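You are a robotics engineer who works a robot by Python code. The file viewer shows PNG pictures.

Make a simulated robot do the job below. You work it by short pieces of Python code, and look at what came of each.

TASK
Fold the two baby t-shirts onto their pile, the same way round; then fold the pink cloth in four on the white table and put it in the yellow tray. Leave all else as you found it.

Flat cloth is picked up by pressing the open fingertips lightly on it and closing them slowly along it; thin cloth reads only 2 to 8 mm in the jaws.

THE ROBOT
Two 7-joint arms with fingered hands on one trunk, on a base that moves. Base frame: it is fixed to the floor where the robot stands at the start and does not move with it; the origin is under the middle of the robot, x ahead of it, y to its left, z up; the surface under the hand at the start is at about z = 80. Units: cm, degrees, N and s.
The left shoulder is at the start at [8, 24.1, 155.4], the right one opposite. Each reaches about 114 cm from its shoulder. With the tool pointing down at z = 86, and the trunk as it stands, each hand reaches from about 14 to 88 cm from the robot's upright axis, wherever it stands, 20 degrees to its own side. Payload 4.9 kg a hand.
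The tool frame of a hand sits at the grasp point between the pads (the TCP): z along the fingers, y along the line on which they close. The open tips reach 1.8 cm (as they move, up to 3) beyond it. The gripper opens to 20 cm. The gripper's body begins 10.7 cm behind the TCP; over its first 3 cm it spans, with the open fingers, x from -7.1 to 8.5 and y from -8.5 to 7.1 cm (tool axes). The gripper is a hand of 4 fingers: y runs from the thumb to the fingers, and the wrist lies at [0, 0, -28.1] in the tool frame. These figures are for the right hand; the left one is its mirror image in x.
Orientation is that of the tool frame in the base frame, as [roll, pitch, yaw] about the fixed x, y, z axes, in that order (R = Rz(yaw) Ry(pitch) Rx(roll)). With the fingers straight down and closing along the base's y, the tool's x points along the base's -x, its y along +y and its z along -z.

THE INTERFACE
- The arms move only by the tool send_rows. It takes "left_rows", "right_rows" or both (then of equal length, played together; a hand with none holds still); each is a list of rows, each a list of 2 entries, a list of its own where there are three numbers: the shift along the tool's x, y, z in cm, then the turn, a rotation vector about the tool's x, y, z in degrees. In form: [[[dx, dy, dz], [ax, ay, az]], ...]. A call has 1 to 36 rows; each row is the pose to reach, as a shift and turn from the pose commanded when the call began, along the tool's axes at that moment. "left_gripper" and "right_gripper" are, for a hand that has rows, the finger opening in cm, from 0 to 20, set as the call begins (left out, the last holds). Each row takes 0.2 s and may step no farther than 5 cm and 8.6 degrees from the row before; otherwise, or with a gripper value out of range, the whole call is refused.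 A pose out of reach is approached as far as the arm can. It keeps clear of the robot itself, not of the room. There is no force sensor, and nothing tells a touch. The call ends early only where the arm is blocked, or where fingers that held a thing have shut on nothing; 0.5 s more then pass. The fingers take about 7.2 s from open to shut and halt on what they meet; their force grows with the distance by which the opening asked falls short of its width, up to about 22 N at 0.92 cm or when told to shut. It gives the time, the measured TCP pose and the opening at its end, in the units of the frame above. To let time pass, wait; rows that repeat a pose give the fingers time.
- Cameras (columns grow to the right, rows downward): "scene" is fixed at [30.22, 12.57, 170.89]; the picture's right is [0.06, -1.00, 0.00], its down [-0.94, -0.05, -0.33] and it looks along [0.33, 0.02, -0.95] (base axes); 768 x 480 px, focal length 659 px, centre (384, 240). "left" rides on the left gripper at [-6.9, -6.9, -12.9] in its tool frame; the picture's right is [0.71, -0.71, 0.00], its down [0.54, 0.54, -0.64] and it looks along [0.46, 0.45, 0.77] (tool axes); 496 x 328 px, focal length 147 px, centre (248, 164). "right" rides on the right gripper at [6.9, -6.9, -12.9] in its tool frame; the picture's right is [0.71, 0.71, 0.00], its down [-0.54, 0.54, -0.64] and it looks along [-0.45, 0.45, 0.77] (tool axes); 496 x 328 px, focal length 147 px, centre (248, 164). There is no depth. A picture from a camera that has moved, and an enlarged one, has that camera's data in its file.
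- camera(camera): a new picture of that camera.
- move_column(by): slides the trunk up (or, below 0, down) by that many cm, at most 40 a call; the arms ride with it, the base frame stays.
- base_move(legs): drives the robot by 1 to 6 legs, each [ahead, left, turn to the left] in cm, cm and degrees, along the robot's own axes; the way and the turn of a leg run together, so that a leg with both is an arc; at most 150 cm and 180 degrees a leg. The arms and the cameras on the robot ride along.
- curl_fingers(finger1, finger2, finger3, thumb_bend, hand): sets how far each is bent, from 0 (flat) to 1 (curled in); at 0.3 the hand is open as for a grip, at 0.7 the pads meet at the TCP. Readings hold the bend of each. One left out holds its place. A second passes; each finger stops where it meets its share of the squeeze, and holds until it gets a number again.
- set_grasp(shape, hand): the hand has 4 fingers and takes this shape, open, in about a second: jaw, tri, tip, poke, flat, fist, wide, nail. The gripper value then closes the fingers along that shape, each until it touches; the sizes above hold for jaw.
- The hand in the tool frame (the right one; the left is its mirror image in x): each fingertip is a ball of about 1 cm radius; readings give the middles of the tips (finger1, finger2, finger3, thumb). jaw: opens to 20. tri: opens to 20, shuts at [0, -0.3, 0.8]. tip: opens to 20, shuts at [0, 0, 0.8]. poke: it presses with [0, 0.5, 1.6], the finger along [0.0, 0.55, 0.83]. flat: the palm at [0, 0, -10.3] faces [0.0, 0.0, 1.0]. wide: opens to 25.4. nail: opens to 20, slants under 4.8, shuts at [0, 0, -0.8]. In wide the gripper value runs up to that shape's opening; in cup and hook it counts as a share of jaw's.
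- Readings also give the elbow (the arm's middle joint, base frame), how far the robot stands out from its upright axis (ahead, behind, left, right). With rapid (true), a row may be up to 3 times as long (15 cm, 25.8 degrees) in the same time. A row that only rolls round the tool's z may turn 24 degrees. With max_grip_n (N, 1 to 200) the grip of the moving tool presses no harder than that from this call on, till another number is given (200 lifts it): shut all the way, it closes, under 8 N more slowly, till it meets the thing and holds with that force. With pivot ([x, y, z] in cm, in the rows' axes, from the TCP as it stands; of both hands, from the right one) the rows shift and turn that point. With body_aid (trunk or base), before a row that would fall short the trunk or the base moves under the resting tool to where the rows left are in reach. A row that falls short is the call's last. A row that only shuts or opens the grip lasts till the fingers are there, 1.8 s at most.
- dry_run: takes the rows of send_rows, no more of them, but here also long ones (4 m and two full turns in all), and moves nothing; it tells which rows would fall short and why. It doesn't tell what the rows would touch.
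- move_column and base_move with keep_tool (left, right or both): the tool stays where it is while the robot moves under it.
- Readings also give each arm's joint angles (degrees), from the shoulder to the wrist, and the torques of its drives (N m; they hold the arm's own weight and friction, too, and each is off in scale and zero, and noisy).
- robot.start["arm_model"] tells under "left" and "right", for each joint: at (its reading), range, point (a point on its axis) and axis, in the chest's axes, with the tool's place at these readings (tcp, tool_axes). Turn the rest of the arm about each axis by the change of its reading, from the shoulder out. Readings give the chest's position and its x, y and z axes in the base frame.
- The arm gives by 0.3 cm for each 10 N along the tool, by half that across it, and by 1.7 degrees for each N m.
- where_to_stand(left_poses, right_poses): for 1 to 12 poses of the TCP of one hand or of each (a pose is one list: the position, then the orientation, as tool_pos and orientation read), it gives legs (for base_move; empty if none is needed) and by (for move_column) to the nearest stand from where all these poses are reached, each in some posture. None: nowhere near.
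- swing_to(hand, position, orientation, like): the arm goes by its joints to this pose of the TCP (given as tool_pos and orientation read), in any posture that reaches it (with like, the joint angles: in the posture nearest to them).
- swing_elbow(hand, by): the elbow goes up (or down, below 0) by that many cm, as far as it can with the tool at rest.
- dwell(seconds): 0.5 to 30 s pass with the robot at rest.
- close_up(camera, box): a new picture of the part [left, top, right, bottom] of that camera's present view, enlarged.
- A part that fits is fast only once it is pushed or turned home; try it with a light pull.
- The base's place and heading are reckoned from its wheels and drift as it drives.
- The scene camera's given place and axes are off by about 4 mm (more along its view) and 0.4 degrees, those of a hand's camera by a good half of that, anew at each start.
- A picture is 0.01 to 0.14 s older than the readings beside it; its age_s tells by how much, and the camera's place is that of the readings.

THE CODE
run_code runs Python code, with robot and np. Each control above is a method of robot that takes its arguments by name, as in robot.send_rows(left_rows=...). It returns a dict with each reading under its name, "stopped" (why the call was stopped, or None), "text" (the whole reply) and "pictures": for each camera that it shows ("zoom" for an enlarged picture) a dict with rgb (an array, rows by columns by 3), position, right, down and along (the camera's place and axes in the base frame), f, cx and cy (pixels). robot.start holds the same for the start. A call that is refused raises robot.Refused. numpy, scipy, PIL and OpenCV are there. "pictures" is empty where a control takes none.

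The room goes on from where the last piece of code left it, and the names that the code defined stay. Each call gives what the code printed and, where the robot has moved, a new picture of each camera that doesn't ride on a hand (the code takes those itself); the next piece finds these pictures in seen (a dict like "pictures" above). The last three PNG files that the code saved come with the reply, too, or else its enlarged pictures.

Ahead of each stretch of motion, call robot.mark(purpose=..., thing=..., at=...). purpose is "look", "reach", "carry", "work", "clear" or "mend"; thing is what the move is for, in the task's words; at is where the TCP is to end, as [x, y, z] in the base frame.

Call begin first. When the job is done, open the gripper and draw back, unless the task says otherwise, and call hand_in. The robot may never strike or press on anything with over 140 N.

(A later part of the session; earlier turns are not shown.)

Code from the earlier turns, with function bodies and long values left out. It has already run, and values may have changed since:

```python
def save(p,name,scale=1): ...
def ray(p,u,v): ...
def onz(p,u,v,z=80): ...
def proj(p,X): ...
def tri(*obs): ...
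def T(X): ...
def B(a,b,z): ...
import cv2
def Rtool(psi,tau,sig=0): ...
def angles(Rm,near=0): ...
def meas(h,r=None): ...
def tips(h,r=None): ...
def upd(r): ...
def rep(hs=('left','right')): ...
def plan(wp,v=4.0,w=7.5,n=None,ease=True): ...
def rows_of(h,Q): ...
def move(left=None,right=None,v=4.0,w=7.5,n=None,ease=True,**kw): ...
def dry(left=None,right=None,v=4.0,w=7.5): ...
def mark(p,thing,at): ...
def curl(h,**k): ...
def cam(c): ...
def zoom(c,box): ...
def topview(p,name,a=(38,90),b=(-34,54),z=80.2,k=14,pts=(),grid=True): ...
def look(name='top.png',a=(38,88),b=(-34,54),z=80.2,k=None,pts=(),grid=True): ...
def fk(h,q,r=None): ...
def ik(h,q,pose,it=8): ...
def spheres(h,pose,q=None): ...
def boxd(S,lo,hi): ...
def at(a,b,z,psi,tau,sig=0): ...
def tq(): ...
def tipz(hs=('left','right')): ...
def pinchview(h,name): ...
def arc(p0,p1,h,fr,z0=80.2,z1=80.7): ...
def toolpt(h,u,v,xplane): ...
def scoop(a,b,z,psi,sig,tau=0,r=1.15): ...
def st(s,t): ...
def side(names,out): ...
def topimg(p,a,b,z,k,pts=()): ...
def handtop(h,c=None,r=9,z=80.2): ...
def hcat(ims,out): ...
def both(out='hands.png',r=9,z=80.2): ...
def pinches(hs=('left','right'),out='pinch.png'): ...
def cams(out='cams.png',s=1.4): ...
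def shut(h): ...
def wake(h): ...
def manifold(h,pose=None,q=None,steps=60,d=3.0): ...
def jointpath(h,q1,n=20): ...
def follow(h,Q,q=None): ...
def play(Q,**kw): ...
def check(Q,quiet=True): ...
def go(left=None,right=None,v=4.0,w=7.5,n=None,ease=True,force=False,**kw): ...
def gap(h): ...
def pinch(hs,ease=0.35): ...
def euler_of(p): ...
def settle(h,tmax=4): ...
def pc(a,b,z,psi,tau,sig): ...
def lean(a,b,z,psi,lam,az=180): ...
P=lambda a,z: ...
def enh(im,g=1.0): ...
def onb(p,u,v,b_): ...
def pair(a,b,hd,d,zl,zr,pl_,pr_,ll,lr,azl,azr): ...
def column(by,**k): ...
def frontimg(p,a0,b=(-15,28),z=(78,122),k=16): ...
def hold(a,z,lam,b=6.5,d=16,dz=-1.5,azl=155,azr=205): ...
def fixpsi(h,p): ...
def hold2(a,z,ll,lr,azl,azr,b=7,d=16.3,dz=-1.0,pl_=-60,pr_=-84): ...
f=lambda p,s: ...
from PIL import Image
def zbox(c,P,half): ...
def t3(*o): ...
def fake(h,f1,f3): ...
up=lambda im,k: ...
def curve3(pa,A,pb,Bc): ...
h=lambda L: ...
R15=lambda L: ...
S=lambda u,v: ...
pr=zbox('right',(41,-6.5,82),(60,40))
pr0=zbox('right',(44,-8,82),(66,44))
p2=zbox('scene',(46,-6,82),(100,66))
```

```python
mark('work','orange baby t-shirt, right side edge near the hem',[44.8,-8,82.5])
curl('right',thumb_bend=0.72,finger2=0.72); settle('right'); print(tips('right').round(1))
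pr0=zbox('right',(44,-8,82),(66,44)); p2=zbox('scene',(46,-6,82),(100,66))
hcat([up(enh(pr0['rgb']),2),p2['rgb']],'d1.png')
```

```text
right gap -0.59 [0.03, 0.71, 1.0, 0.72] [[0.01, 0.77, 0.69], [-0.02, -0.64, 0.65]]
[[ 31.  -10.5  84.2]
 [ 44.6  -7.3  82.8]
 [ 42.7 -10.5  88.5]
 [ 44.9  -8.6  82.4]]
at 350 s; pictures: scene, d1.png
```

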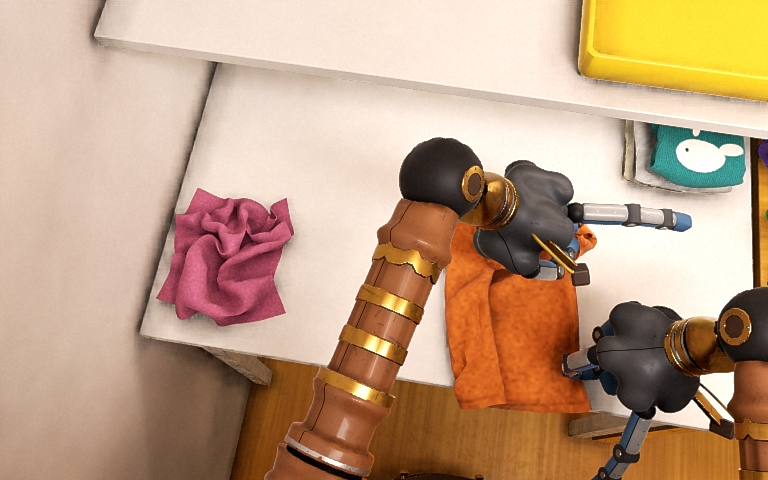

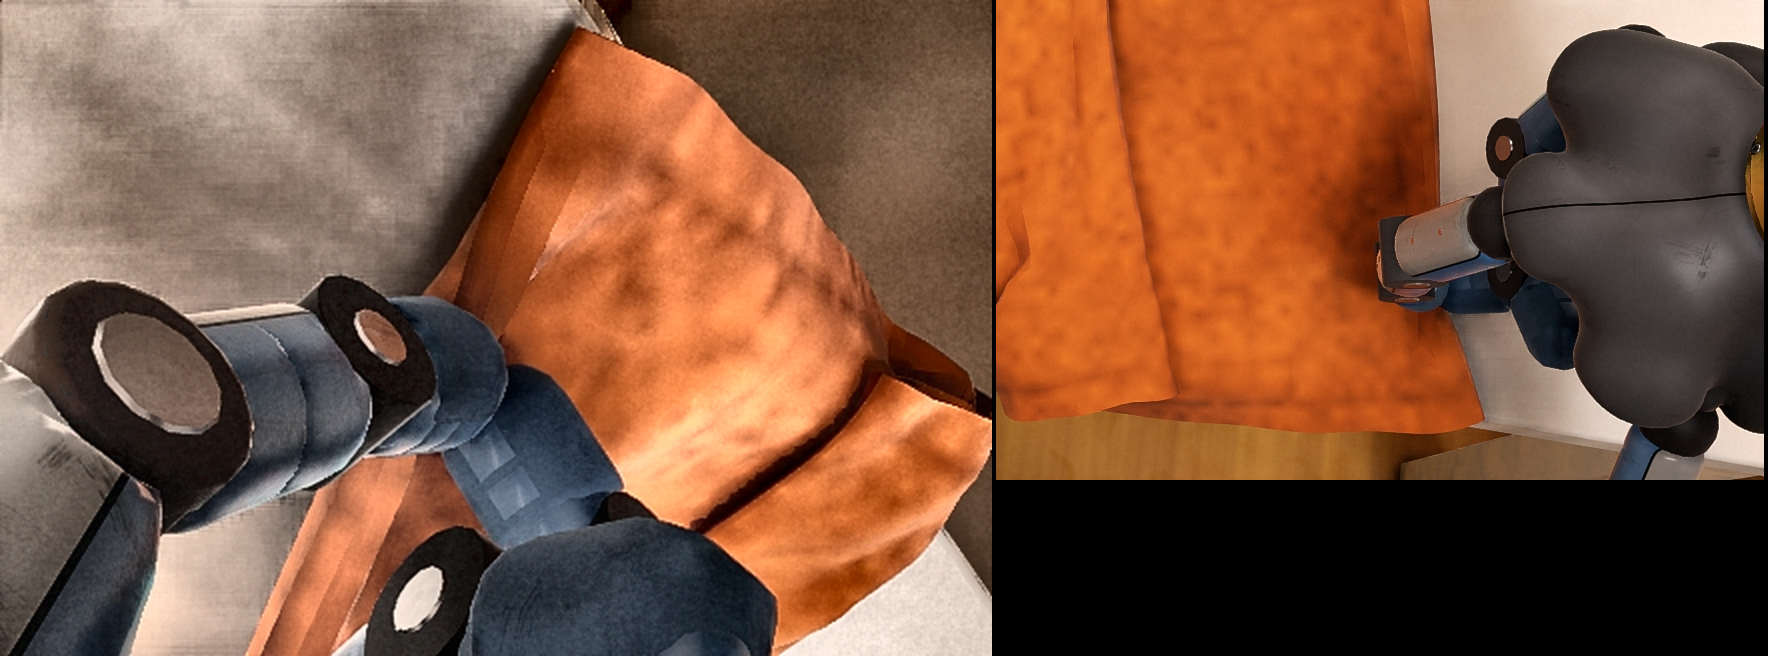

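```python
mark('mend','orange baby t-shirt, right side edge near the hem',[48.5,-5,82.5])
curl('right',finger2=0.52,thumb_bend=0.68)
go(right=[scoop(45.8,-11,82.2,99,-30),scoop(48.3,-11,81.6,100,-42),scoop(48.6,-8.5,81.5,100,-45),scoop(48.3,-5.7,81.6,100,-46)],v=1.5)
print(tips('right').round(1))
pr=zbox('right',(47,-7,82),(90,60)); p2=zbox('scene',(46,-6,82),(100,66))
hcat([up(enh(pr['rgb']),2),p2['rgb']],'d1.png')
```

```text
10 rows OK {'r table': (1.6, 9)} 
[[34.5 -8.6 83.6]
 [47.4 -1.2 86.3]
 [46.5 -9.9 86.8]
 [48.2 -5.9 81.7]]
at 354 s; pictures: scene, d1.png
```

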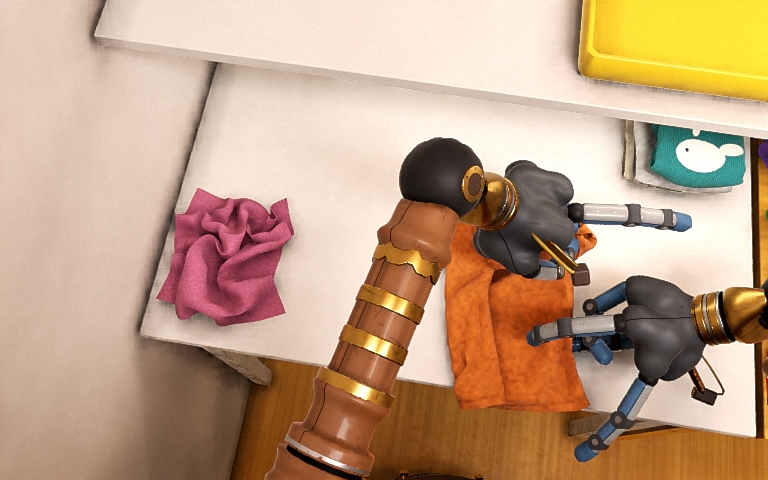

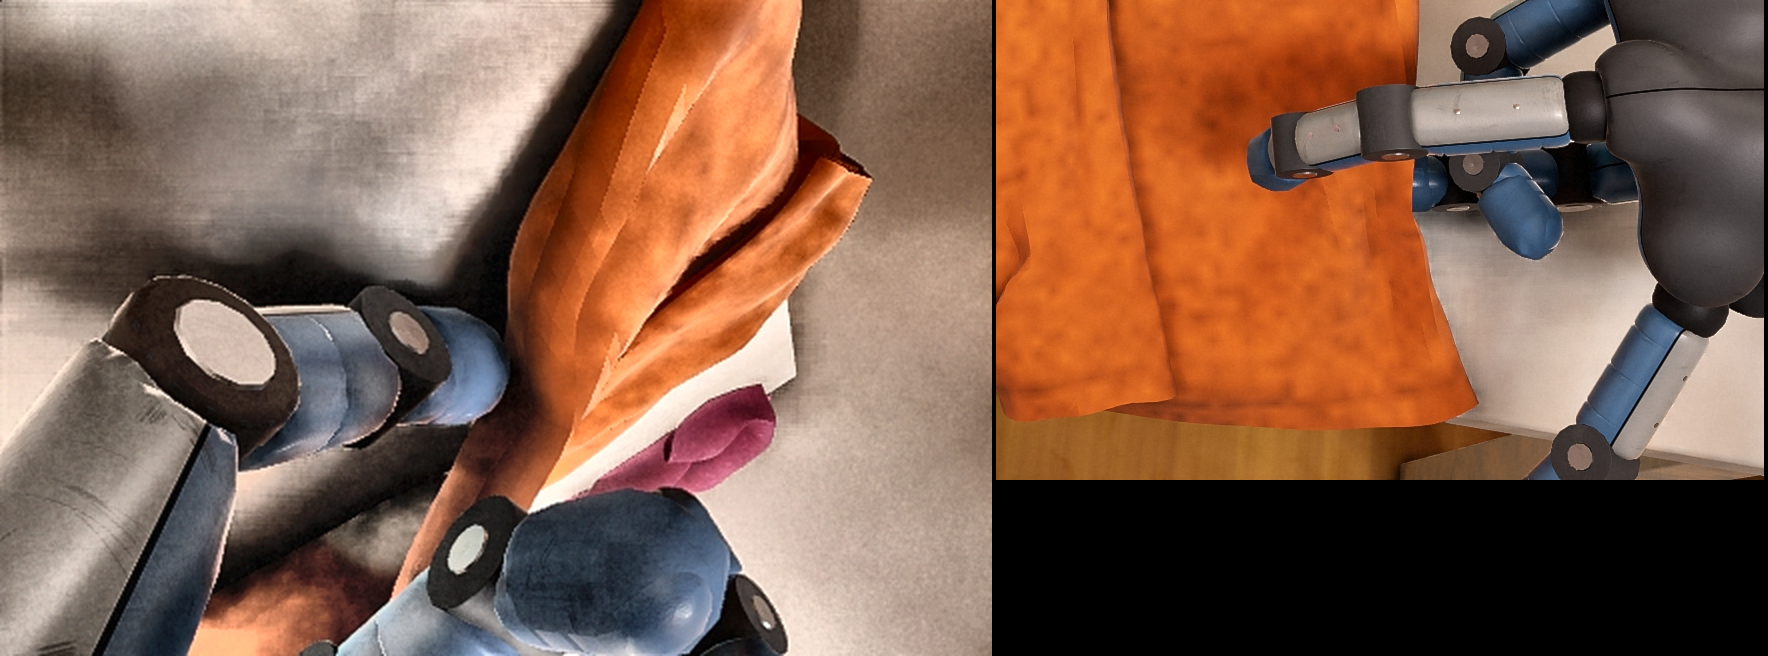

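```python
pr=zbox('right',(48.2,-5.9,82),(42,28)); p2=zbox('scene',(48,-6,82),(64,42))
def dots(p,P,k=1):
    im=up(enh(p['rgb']),k).copy()
    for X in P:
        u=proj(p,B(*X))*k; cv2.circle(im,(int(u[0]),int(u[1])),4,(0,255,0),-1); cv2.putText(im,'%.0f'%X[2],(int(u[0])+5,int(u[1])),0,0.5,(0,255,0),1)
    return im
P=[(48.2,-7,z) for z in (80,81,82,83,84,85)]
hcat([dots(pr,P,2),dots(p2,[(48.2,-5.9,81.7),(48.2,-7,83)],1.3)],'d1.png')
print(T(pr['position']))
```

```text
[ 43.88 -20.54  86.92]
at 354 s; pictures: d1.png
```

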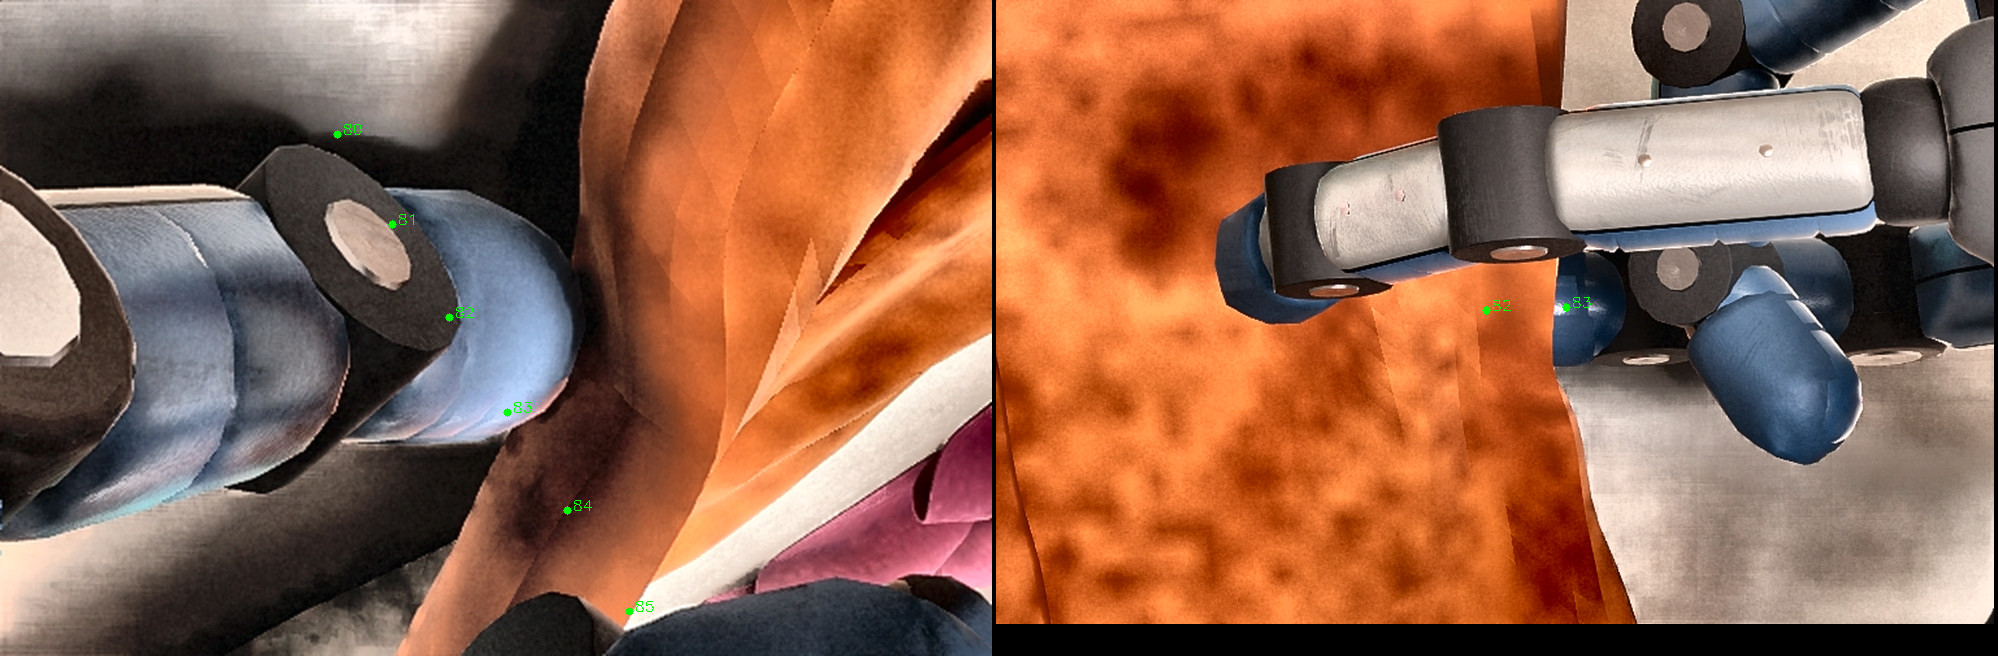

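```python
go(right=[scoop(46,-5.7,81.65,99,-46),scoop(43.0,-6.3,81.7,97,-47)],v=1.3)
print(tips('right').round(1))
pr=zbox('right',(43,-7,82),(66,44)); p2=zbox('scene',(44,-6,82),(80,52))
hcat([up(enh(pr['rgb']),2),p2['rgb']],'d1.png')
```

```text
7 rows OK {'r table': (1.5, 6)} 
[[ 29.1  -8.6  83.8]
 [ 42.4  -1.9  86.4]
 [ 41.1 -10.6  86.9]
 [ 43.   -6.5  81.8]]
at 356 s; pictures: scene, d1.png
```

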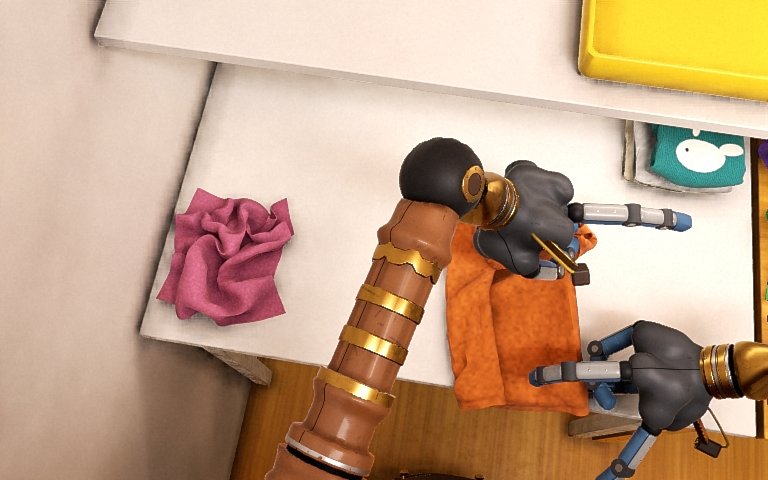

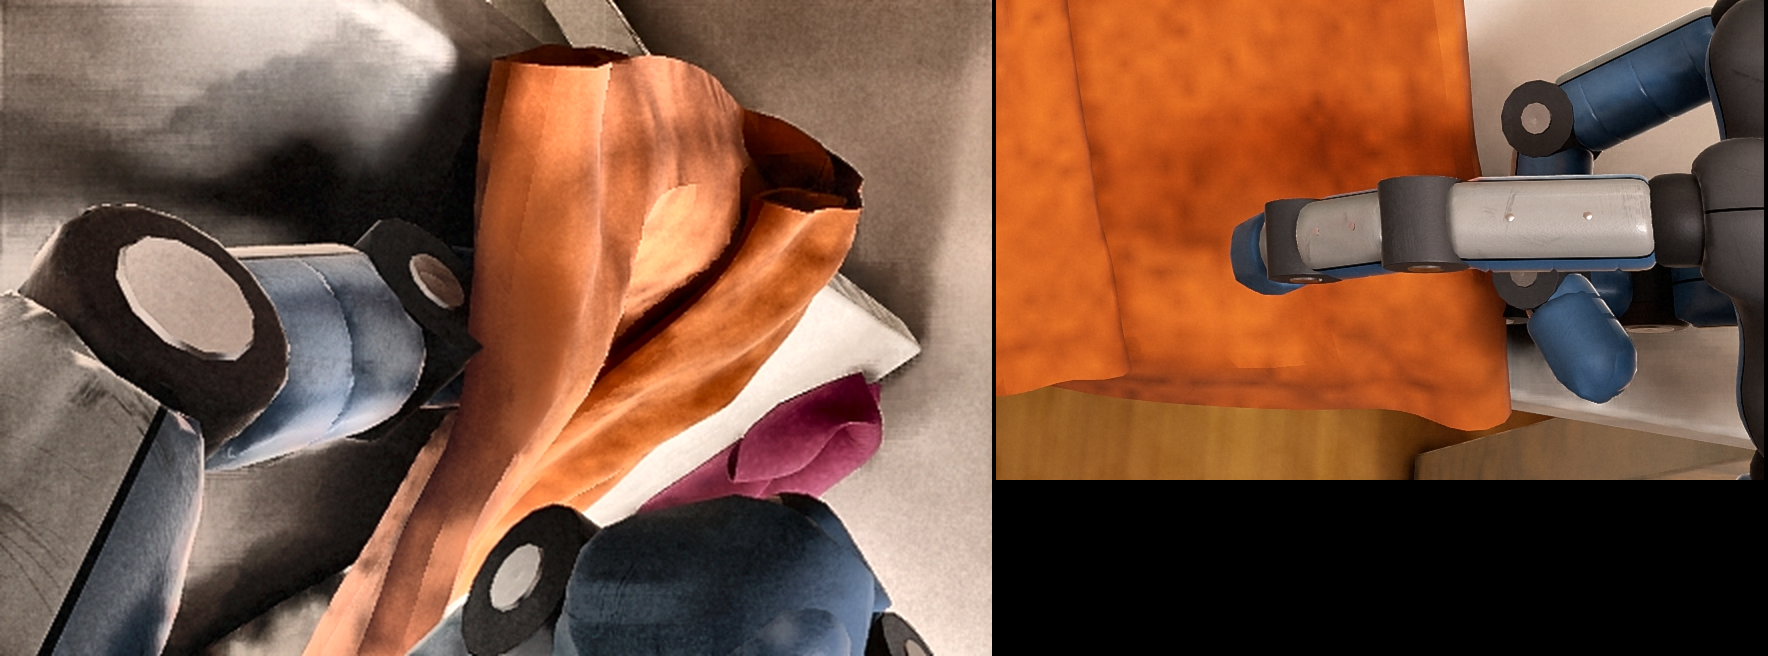

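```python
mark('work','orange baby t-shirt, right hem corner',[42.2,-6.6,83])
go(right=[scoop(42.2,-7.3,82.2,97,-50)],v=1.0)
curl('right',thumb_bend=0.72,finger2=0.72); settle('right'); print(tips('right').round(1))
pr=zbox('right',(43,-7,82),(66,44)); p=look('t.png',a=(34,76),b=(-20,22))
hcat([np.array(Image.open('t.png').convert('RGB')),up(enh(pr['rgb']),2)],'d1.png')
```

```text
2 rows OK {'r table': (1.6, 0)} 
right gap 0.44 [0.03, 0.64, 1.0, 0.74] [[0.02, 2.08, 1.16], [0.03, -0.26, 0.48]]
[[ 28.3  -9.7  84.3]
 [ 41.8  -5.   84.4]
 [ 40.3 -11.8  87.2]
 [ 42.   -7.   83.1]]
at 359 s; pictures: scene, t.png, d1.png
```

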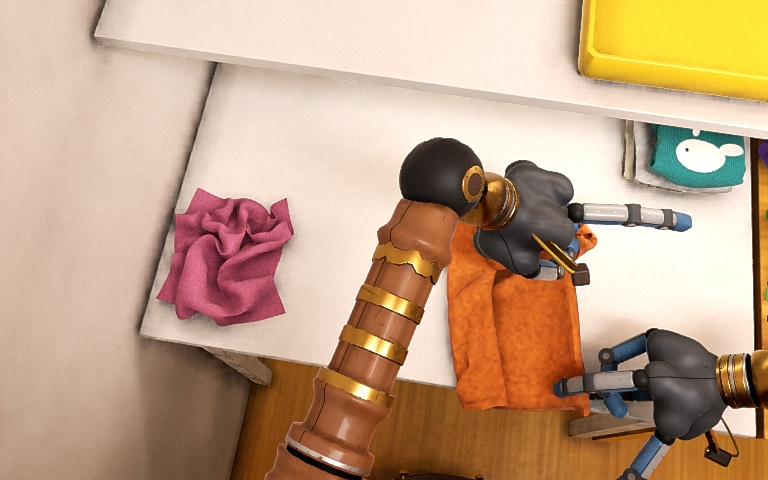

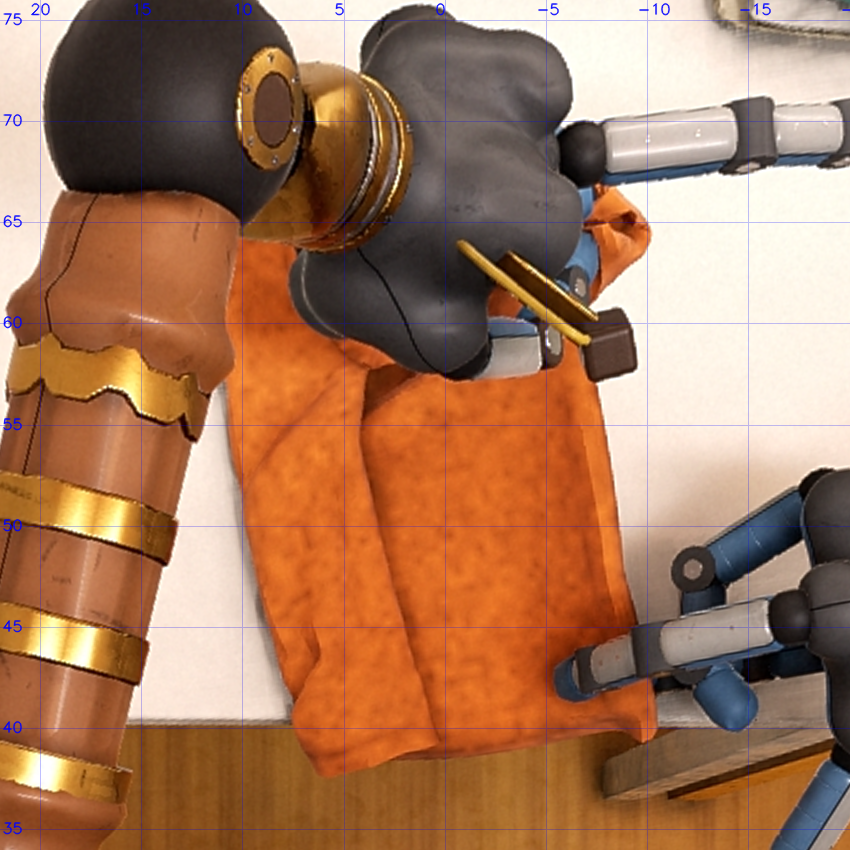

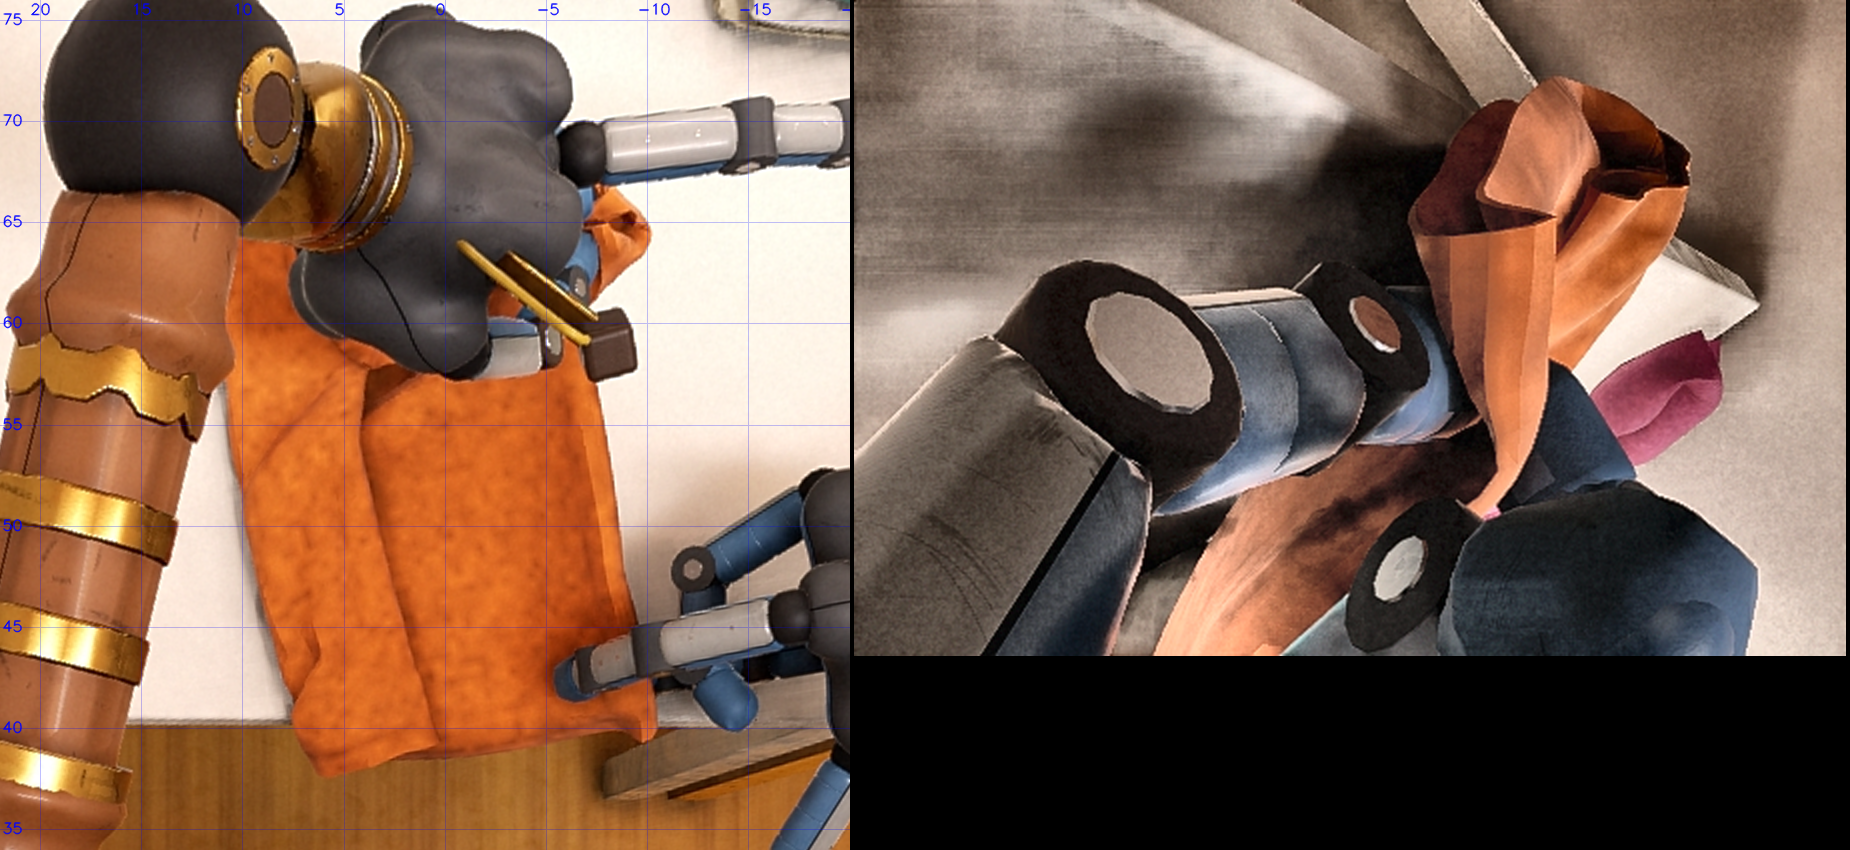

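```python
curl('right',thumb_bend=0.72,finger2=0.72); print(gap('right'))
mark('work','orange baby t-shirt, fold right side in',[39.6,-4,83.6])
WL=[lean(59.2,-3.6,89.3,4,42,103),lean(58.1,-2.2,88.2,4,45,102)]
WR=[lean(41,-5.6,83.9,95,26,270),lean(39.4,-4,83.6,92,6,200)]
go(left=WL,right=WR,v=1.5,w=6); print(gap('left'),gap('right'))
pr=cam('right'); p=look('t.png',a=(34,76),b=(-20,22)); pl=cam('left')
hcat([np.array(Image.open('t.png').convert('RGB')),up(np.vstack([enh(pr['rgb']),enh(pl['rgb'])]),1.6)],'d1.png')
```

```text
-0.06028352587292396
11 rows OK {'r table': (2.3, 0)} 
0.06198933071924184 -0.06028352587291619
at 364 s; pictures: scene, t.png, d1.png
```

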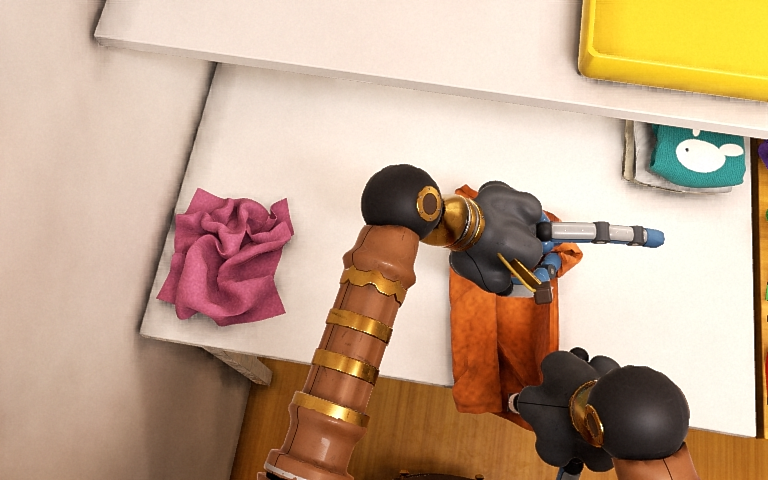

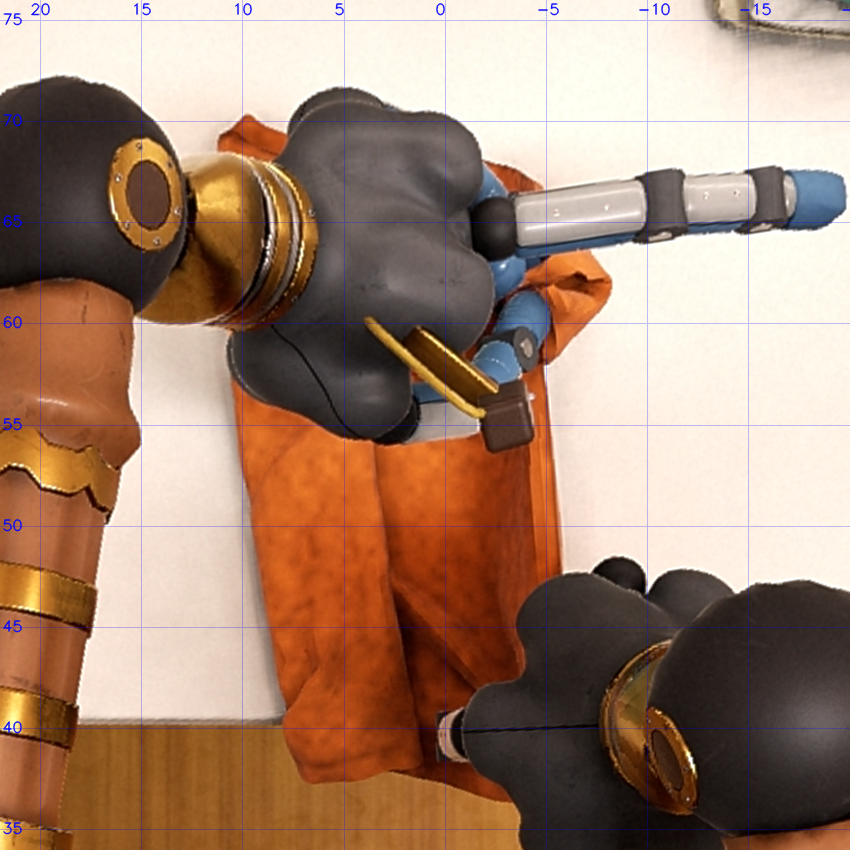

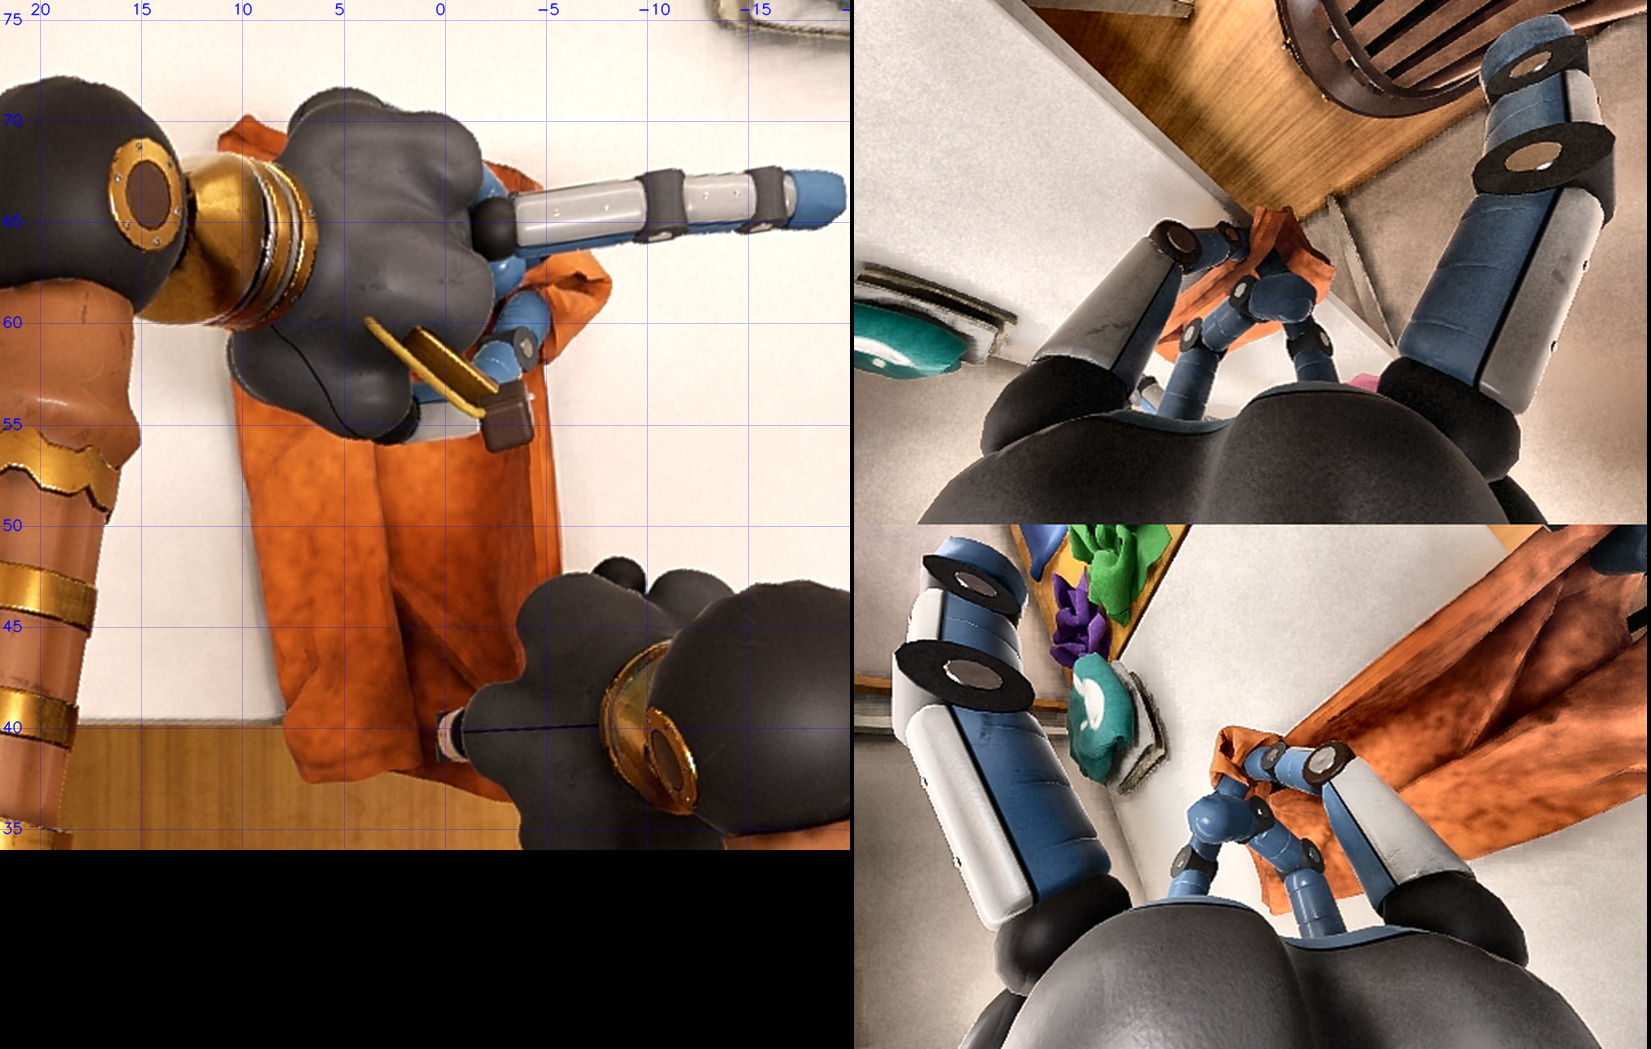

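```python
mark('work','orange baby t-shirt, fold right side in',[58.6,5.8,83.4])
WL=[lean(58.4,1,87.2,4,50,100),lean(58.6,3.8,85.4,3,55,98),lean(58.6,5.8,83.4,2,58,96)]
WR=[lean(39.8,-3.2,83.5,92,12,130),lean(40.2,-2.6,83,92,24,103),lean(40.4,-2.0,82.5,92,35,95)]
go(left=WL,right=WR,v=1.5,w=5); print(gap('left'),gap('right'))
pr=cam('right'); p=look('t.png',a=(34,76),b=(-20,22)); pl=cam('left')
hcat([np.array(Image.open('t.png').convert('RGB')),up(np.vstack([enh(pr['rgb']),enh(pl['rgb'])]),1.6)],'d1.png')
```

```text
10 rows OK {'r table': (2.7, 9), 'r ik': (-0.1, 9), 'r lim': (0.0, 9)} 
0.06198933071924495 -0.08184984946433049
at 367 s; pictures: scene, t.png, d1.png
```

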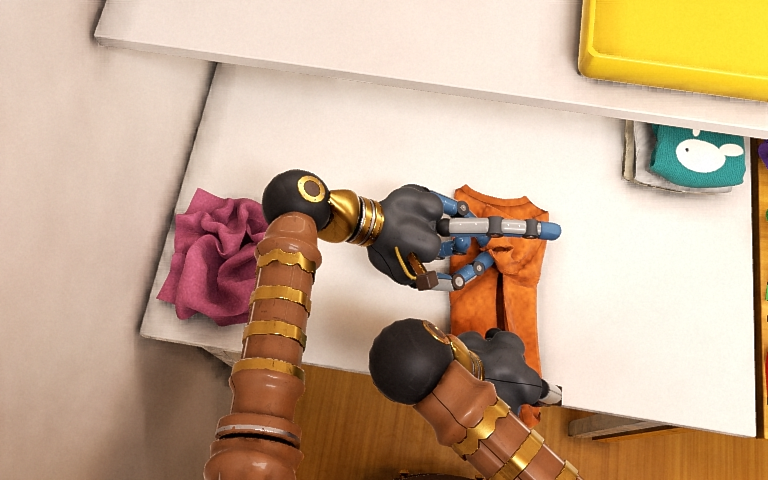

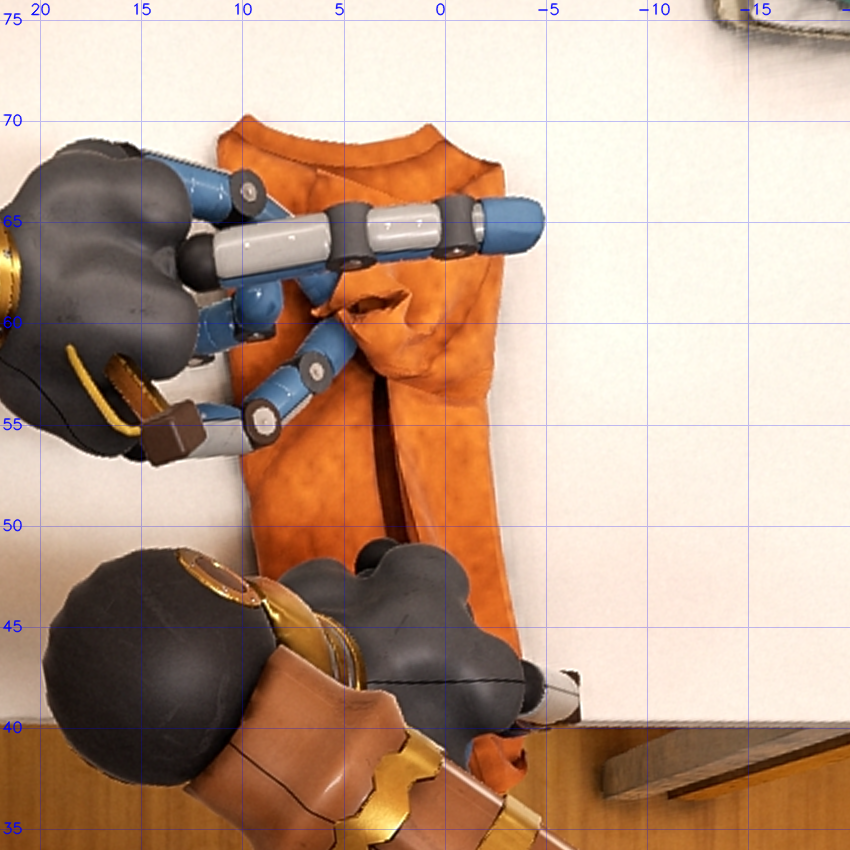

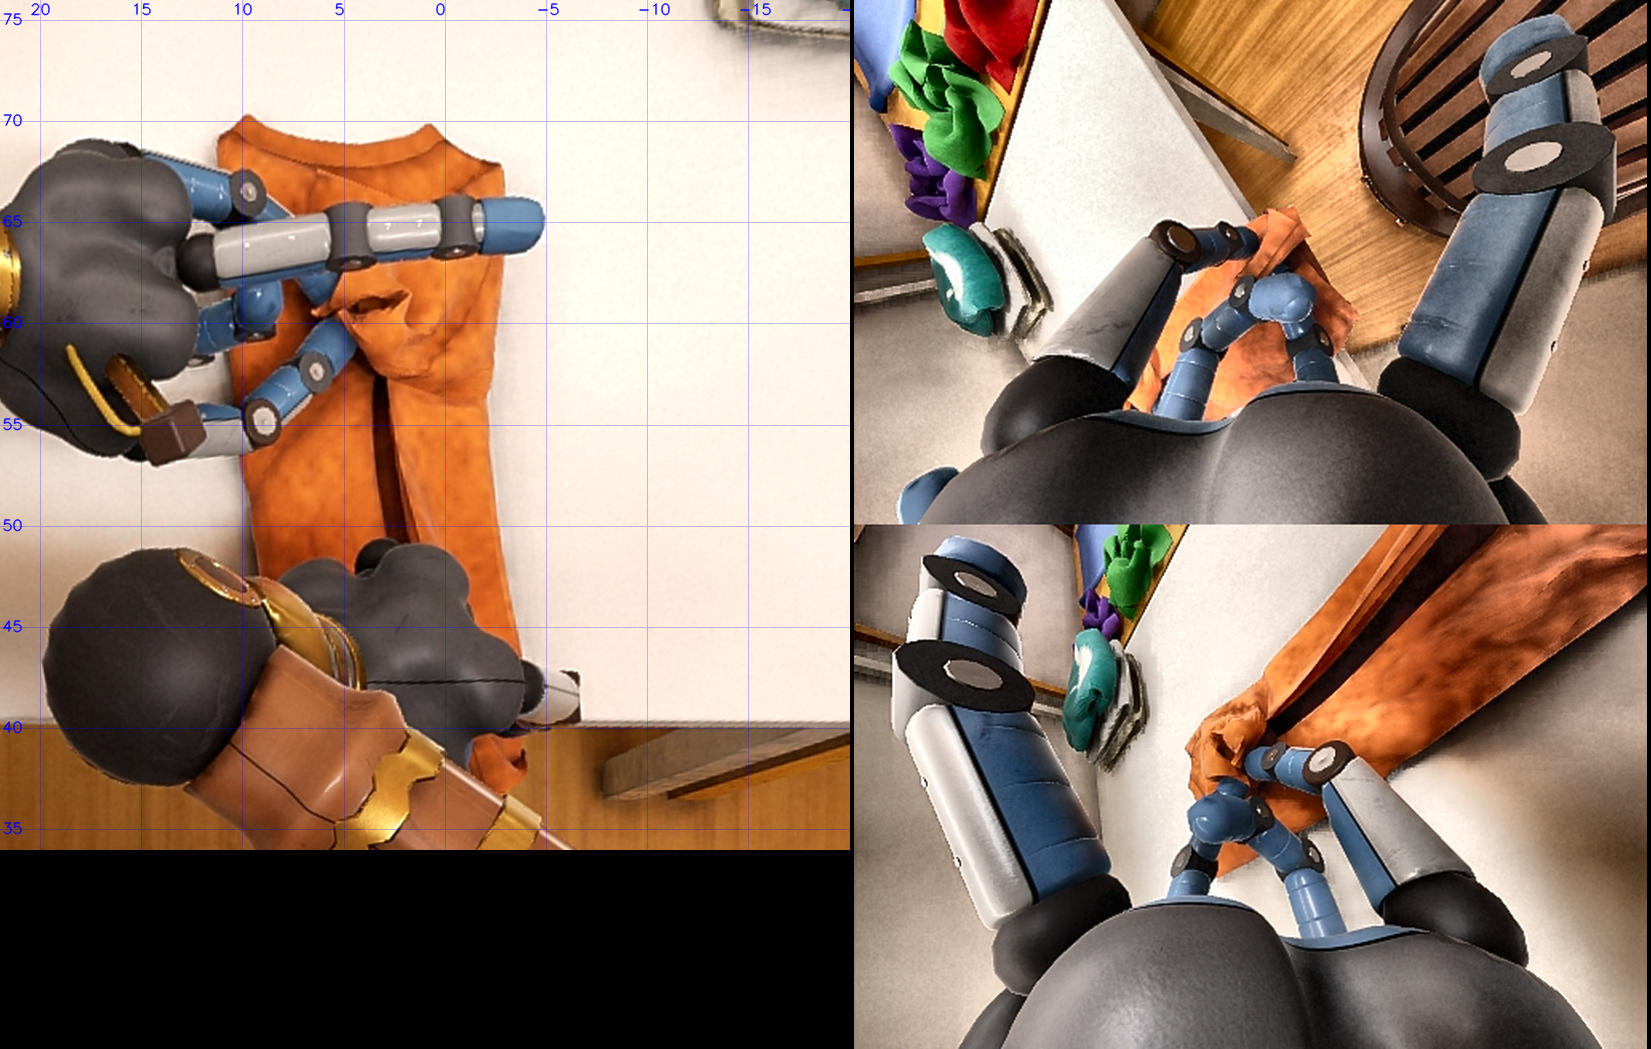

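```python
mark('clear','orange baby t-shirt, right flap',[55,20,91])
go(left=[lean(58.3,6.5,83.2,2,58,96)],right=[lean(40,-1.6,82.9,92,33,97)],v=1,w=5)
curl('right',finger2=0.62); curl('left',finger2=0.6,thumb_bend=0.6)
WL=[lean(58.3,9.5,83.6,2,57,96),lean(57.5,14,86,2,52,98),lean(55,22,92,0,35,105)]
WR=[lean(39.3,1.6,83.0,92,30,100),lean(36.5,3,84.5,96,22,130),lean(35,-6,88,110,20,200)]
go(left=WL,right=WR,v=2,w=6)
pr=cam('right'); p=look('t.png',a=(34,76),b=(-20,22)); pl=cam('left')
hcat([np.array(Image.open('t.png').convert('RGB')),up(np.vstack([enh(pr['rgb']),enh(pl['rgb'])]),1.6)],'d1.png')
```

```text
1 rows OK {'r lim': (1.0, 0)} 
13 rows OK {'r lim': (0.8, 0)}
at 374 s; pictures: scene, t.png, d1.png
```

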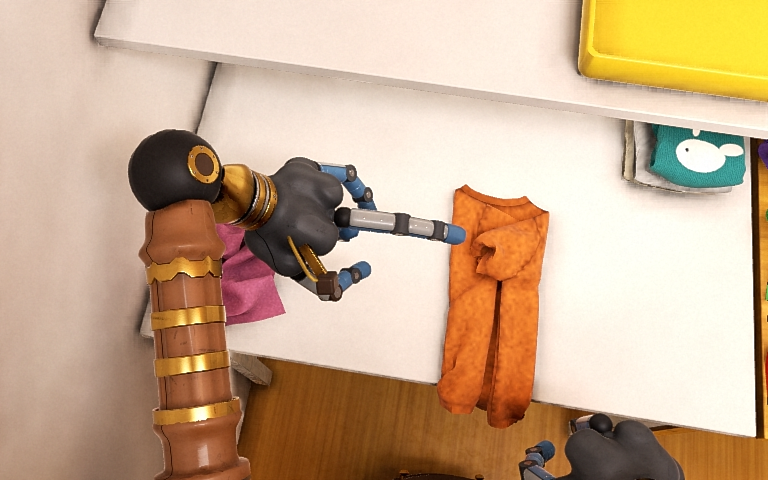

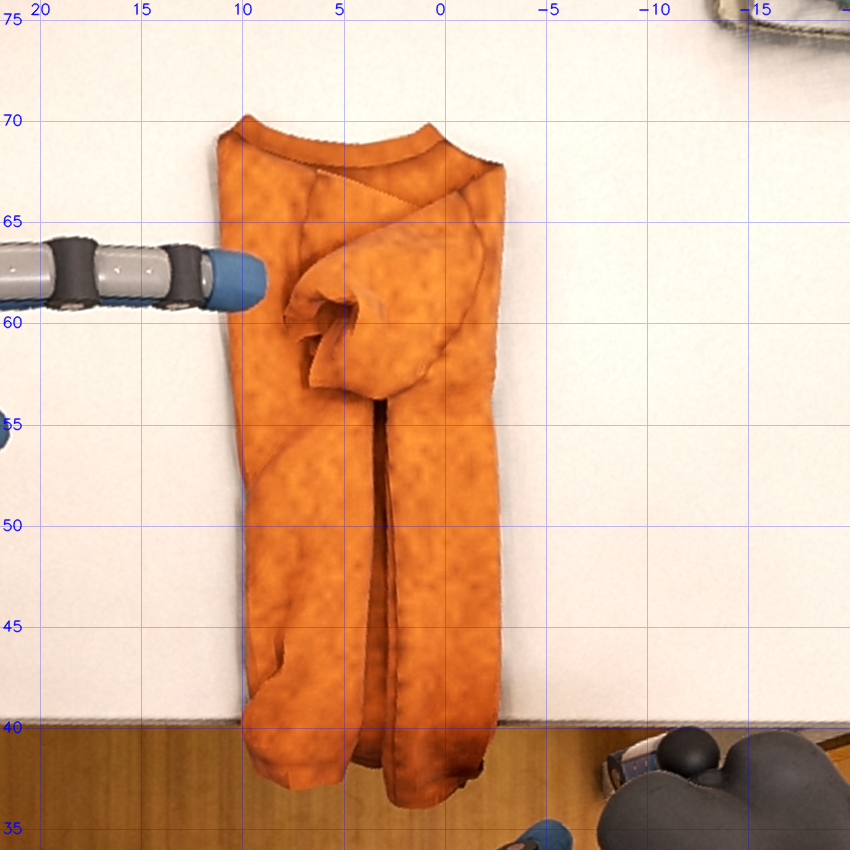

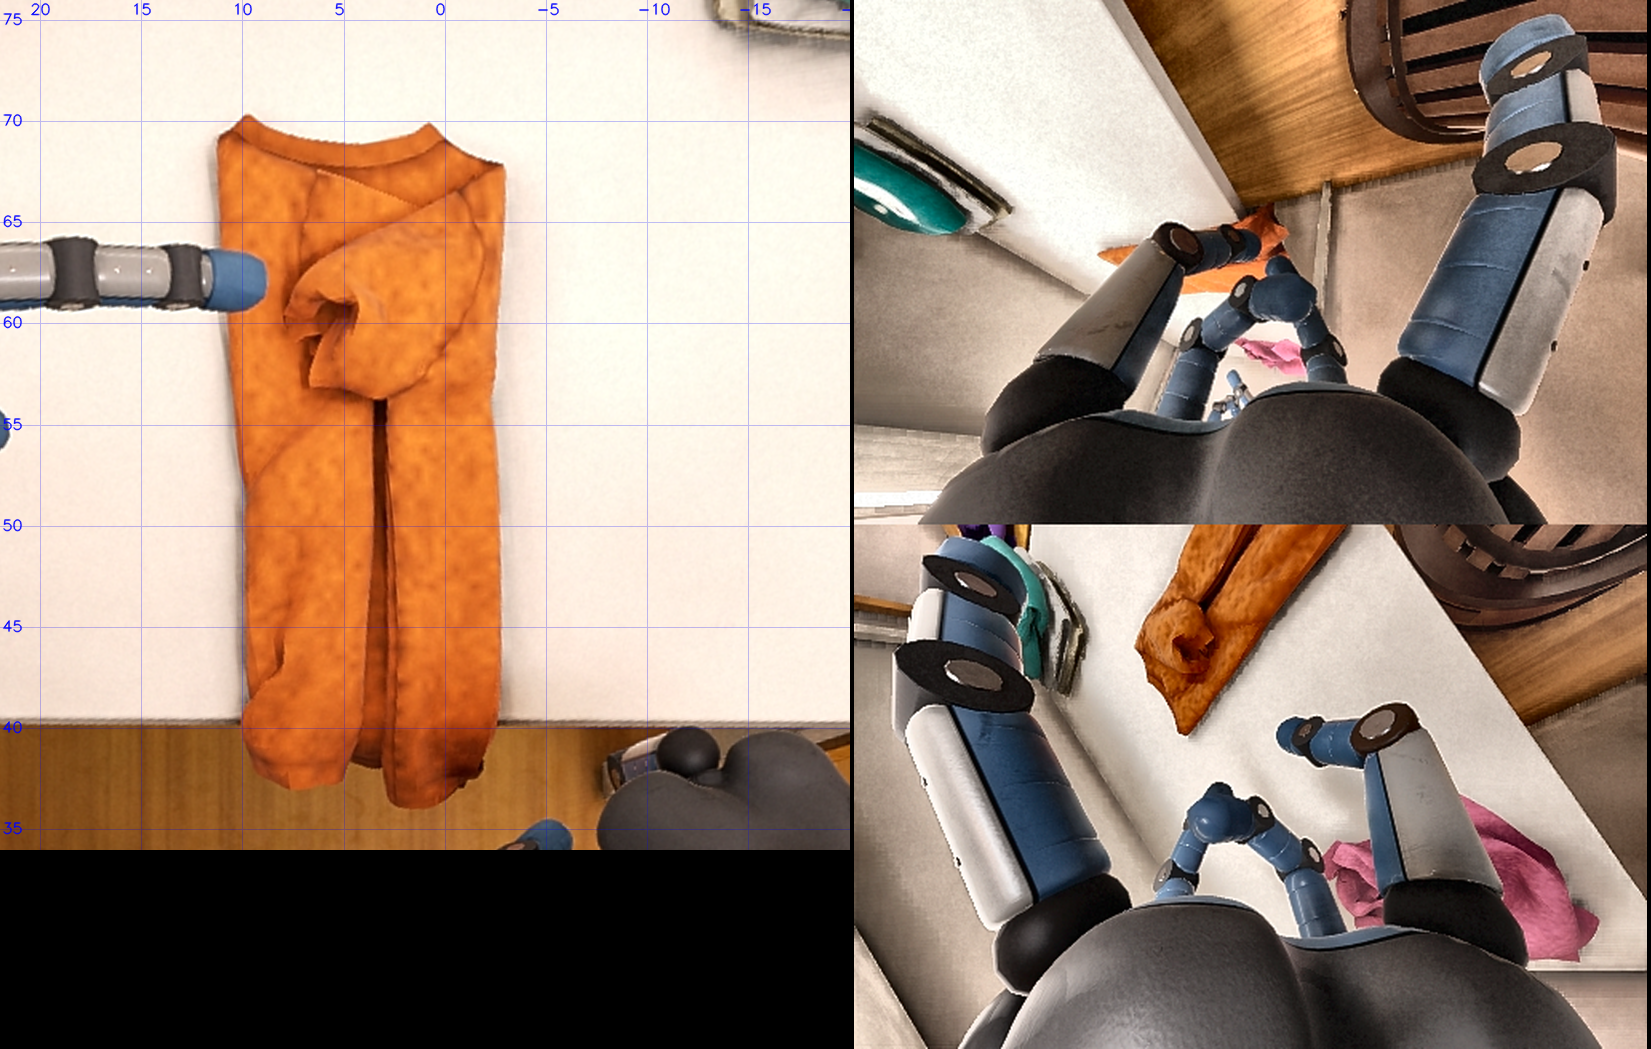

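```python
pr=zbox('right',(38,3,79.5),(42,28)); p2=zbox('scene',(39,3.5,79.5),(64,42))
P=[(37,-1,z) for z in (76,77,78,79,80,81)]+[(40.4,-2.7,80)]
hcat([dots(pr,P,2),dots(p2,[],1.3)],'e1.png'); rep()
```

```text
left pose [54.92 22.4  92.5   2.63 34.32 -8.45] err [ 0.04 -0.04 -0.16] w 12.97 bend [0.07, 0.6, 1.0, 0.6]
   wrist [ 50.78  38.08 115.45] elbow [ 10.98  26.45 111.  ] q [12.2, 2.1, -1.7, 100.0, 36.0, -100.6, -9.1]
right pose [ 34.7   -6.13  88.75 110.2   19.8   -0.  ] err [-0.05 -0.04 -0.  ] w 12.56 bend [0.02, 0.62, 1.0, 0.72]
   wrist [ 25.76  -9.42 115.19] elbow [ -9.93 -30.87 116.2 ] q [-17.0, -34.1, -9.9, 128.1, -9.2, -74.8, -79.3]
t 374.2 stopped None
at 374 s; pictures: e1.png
```

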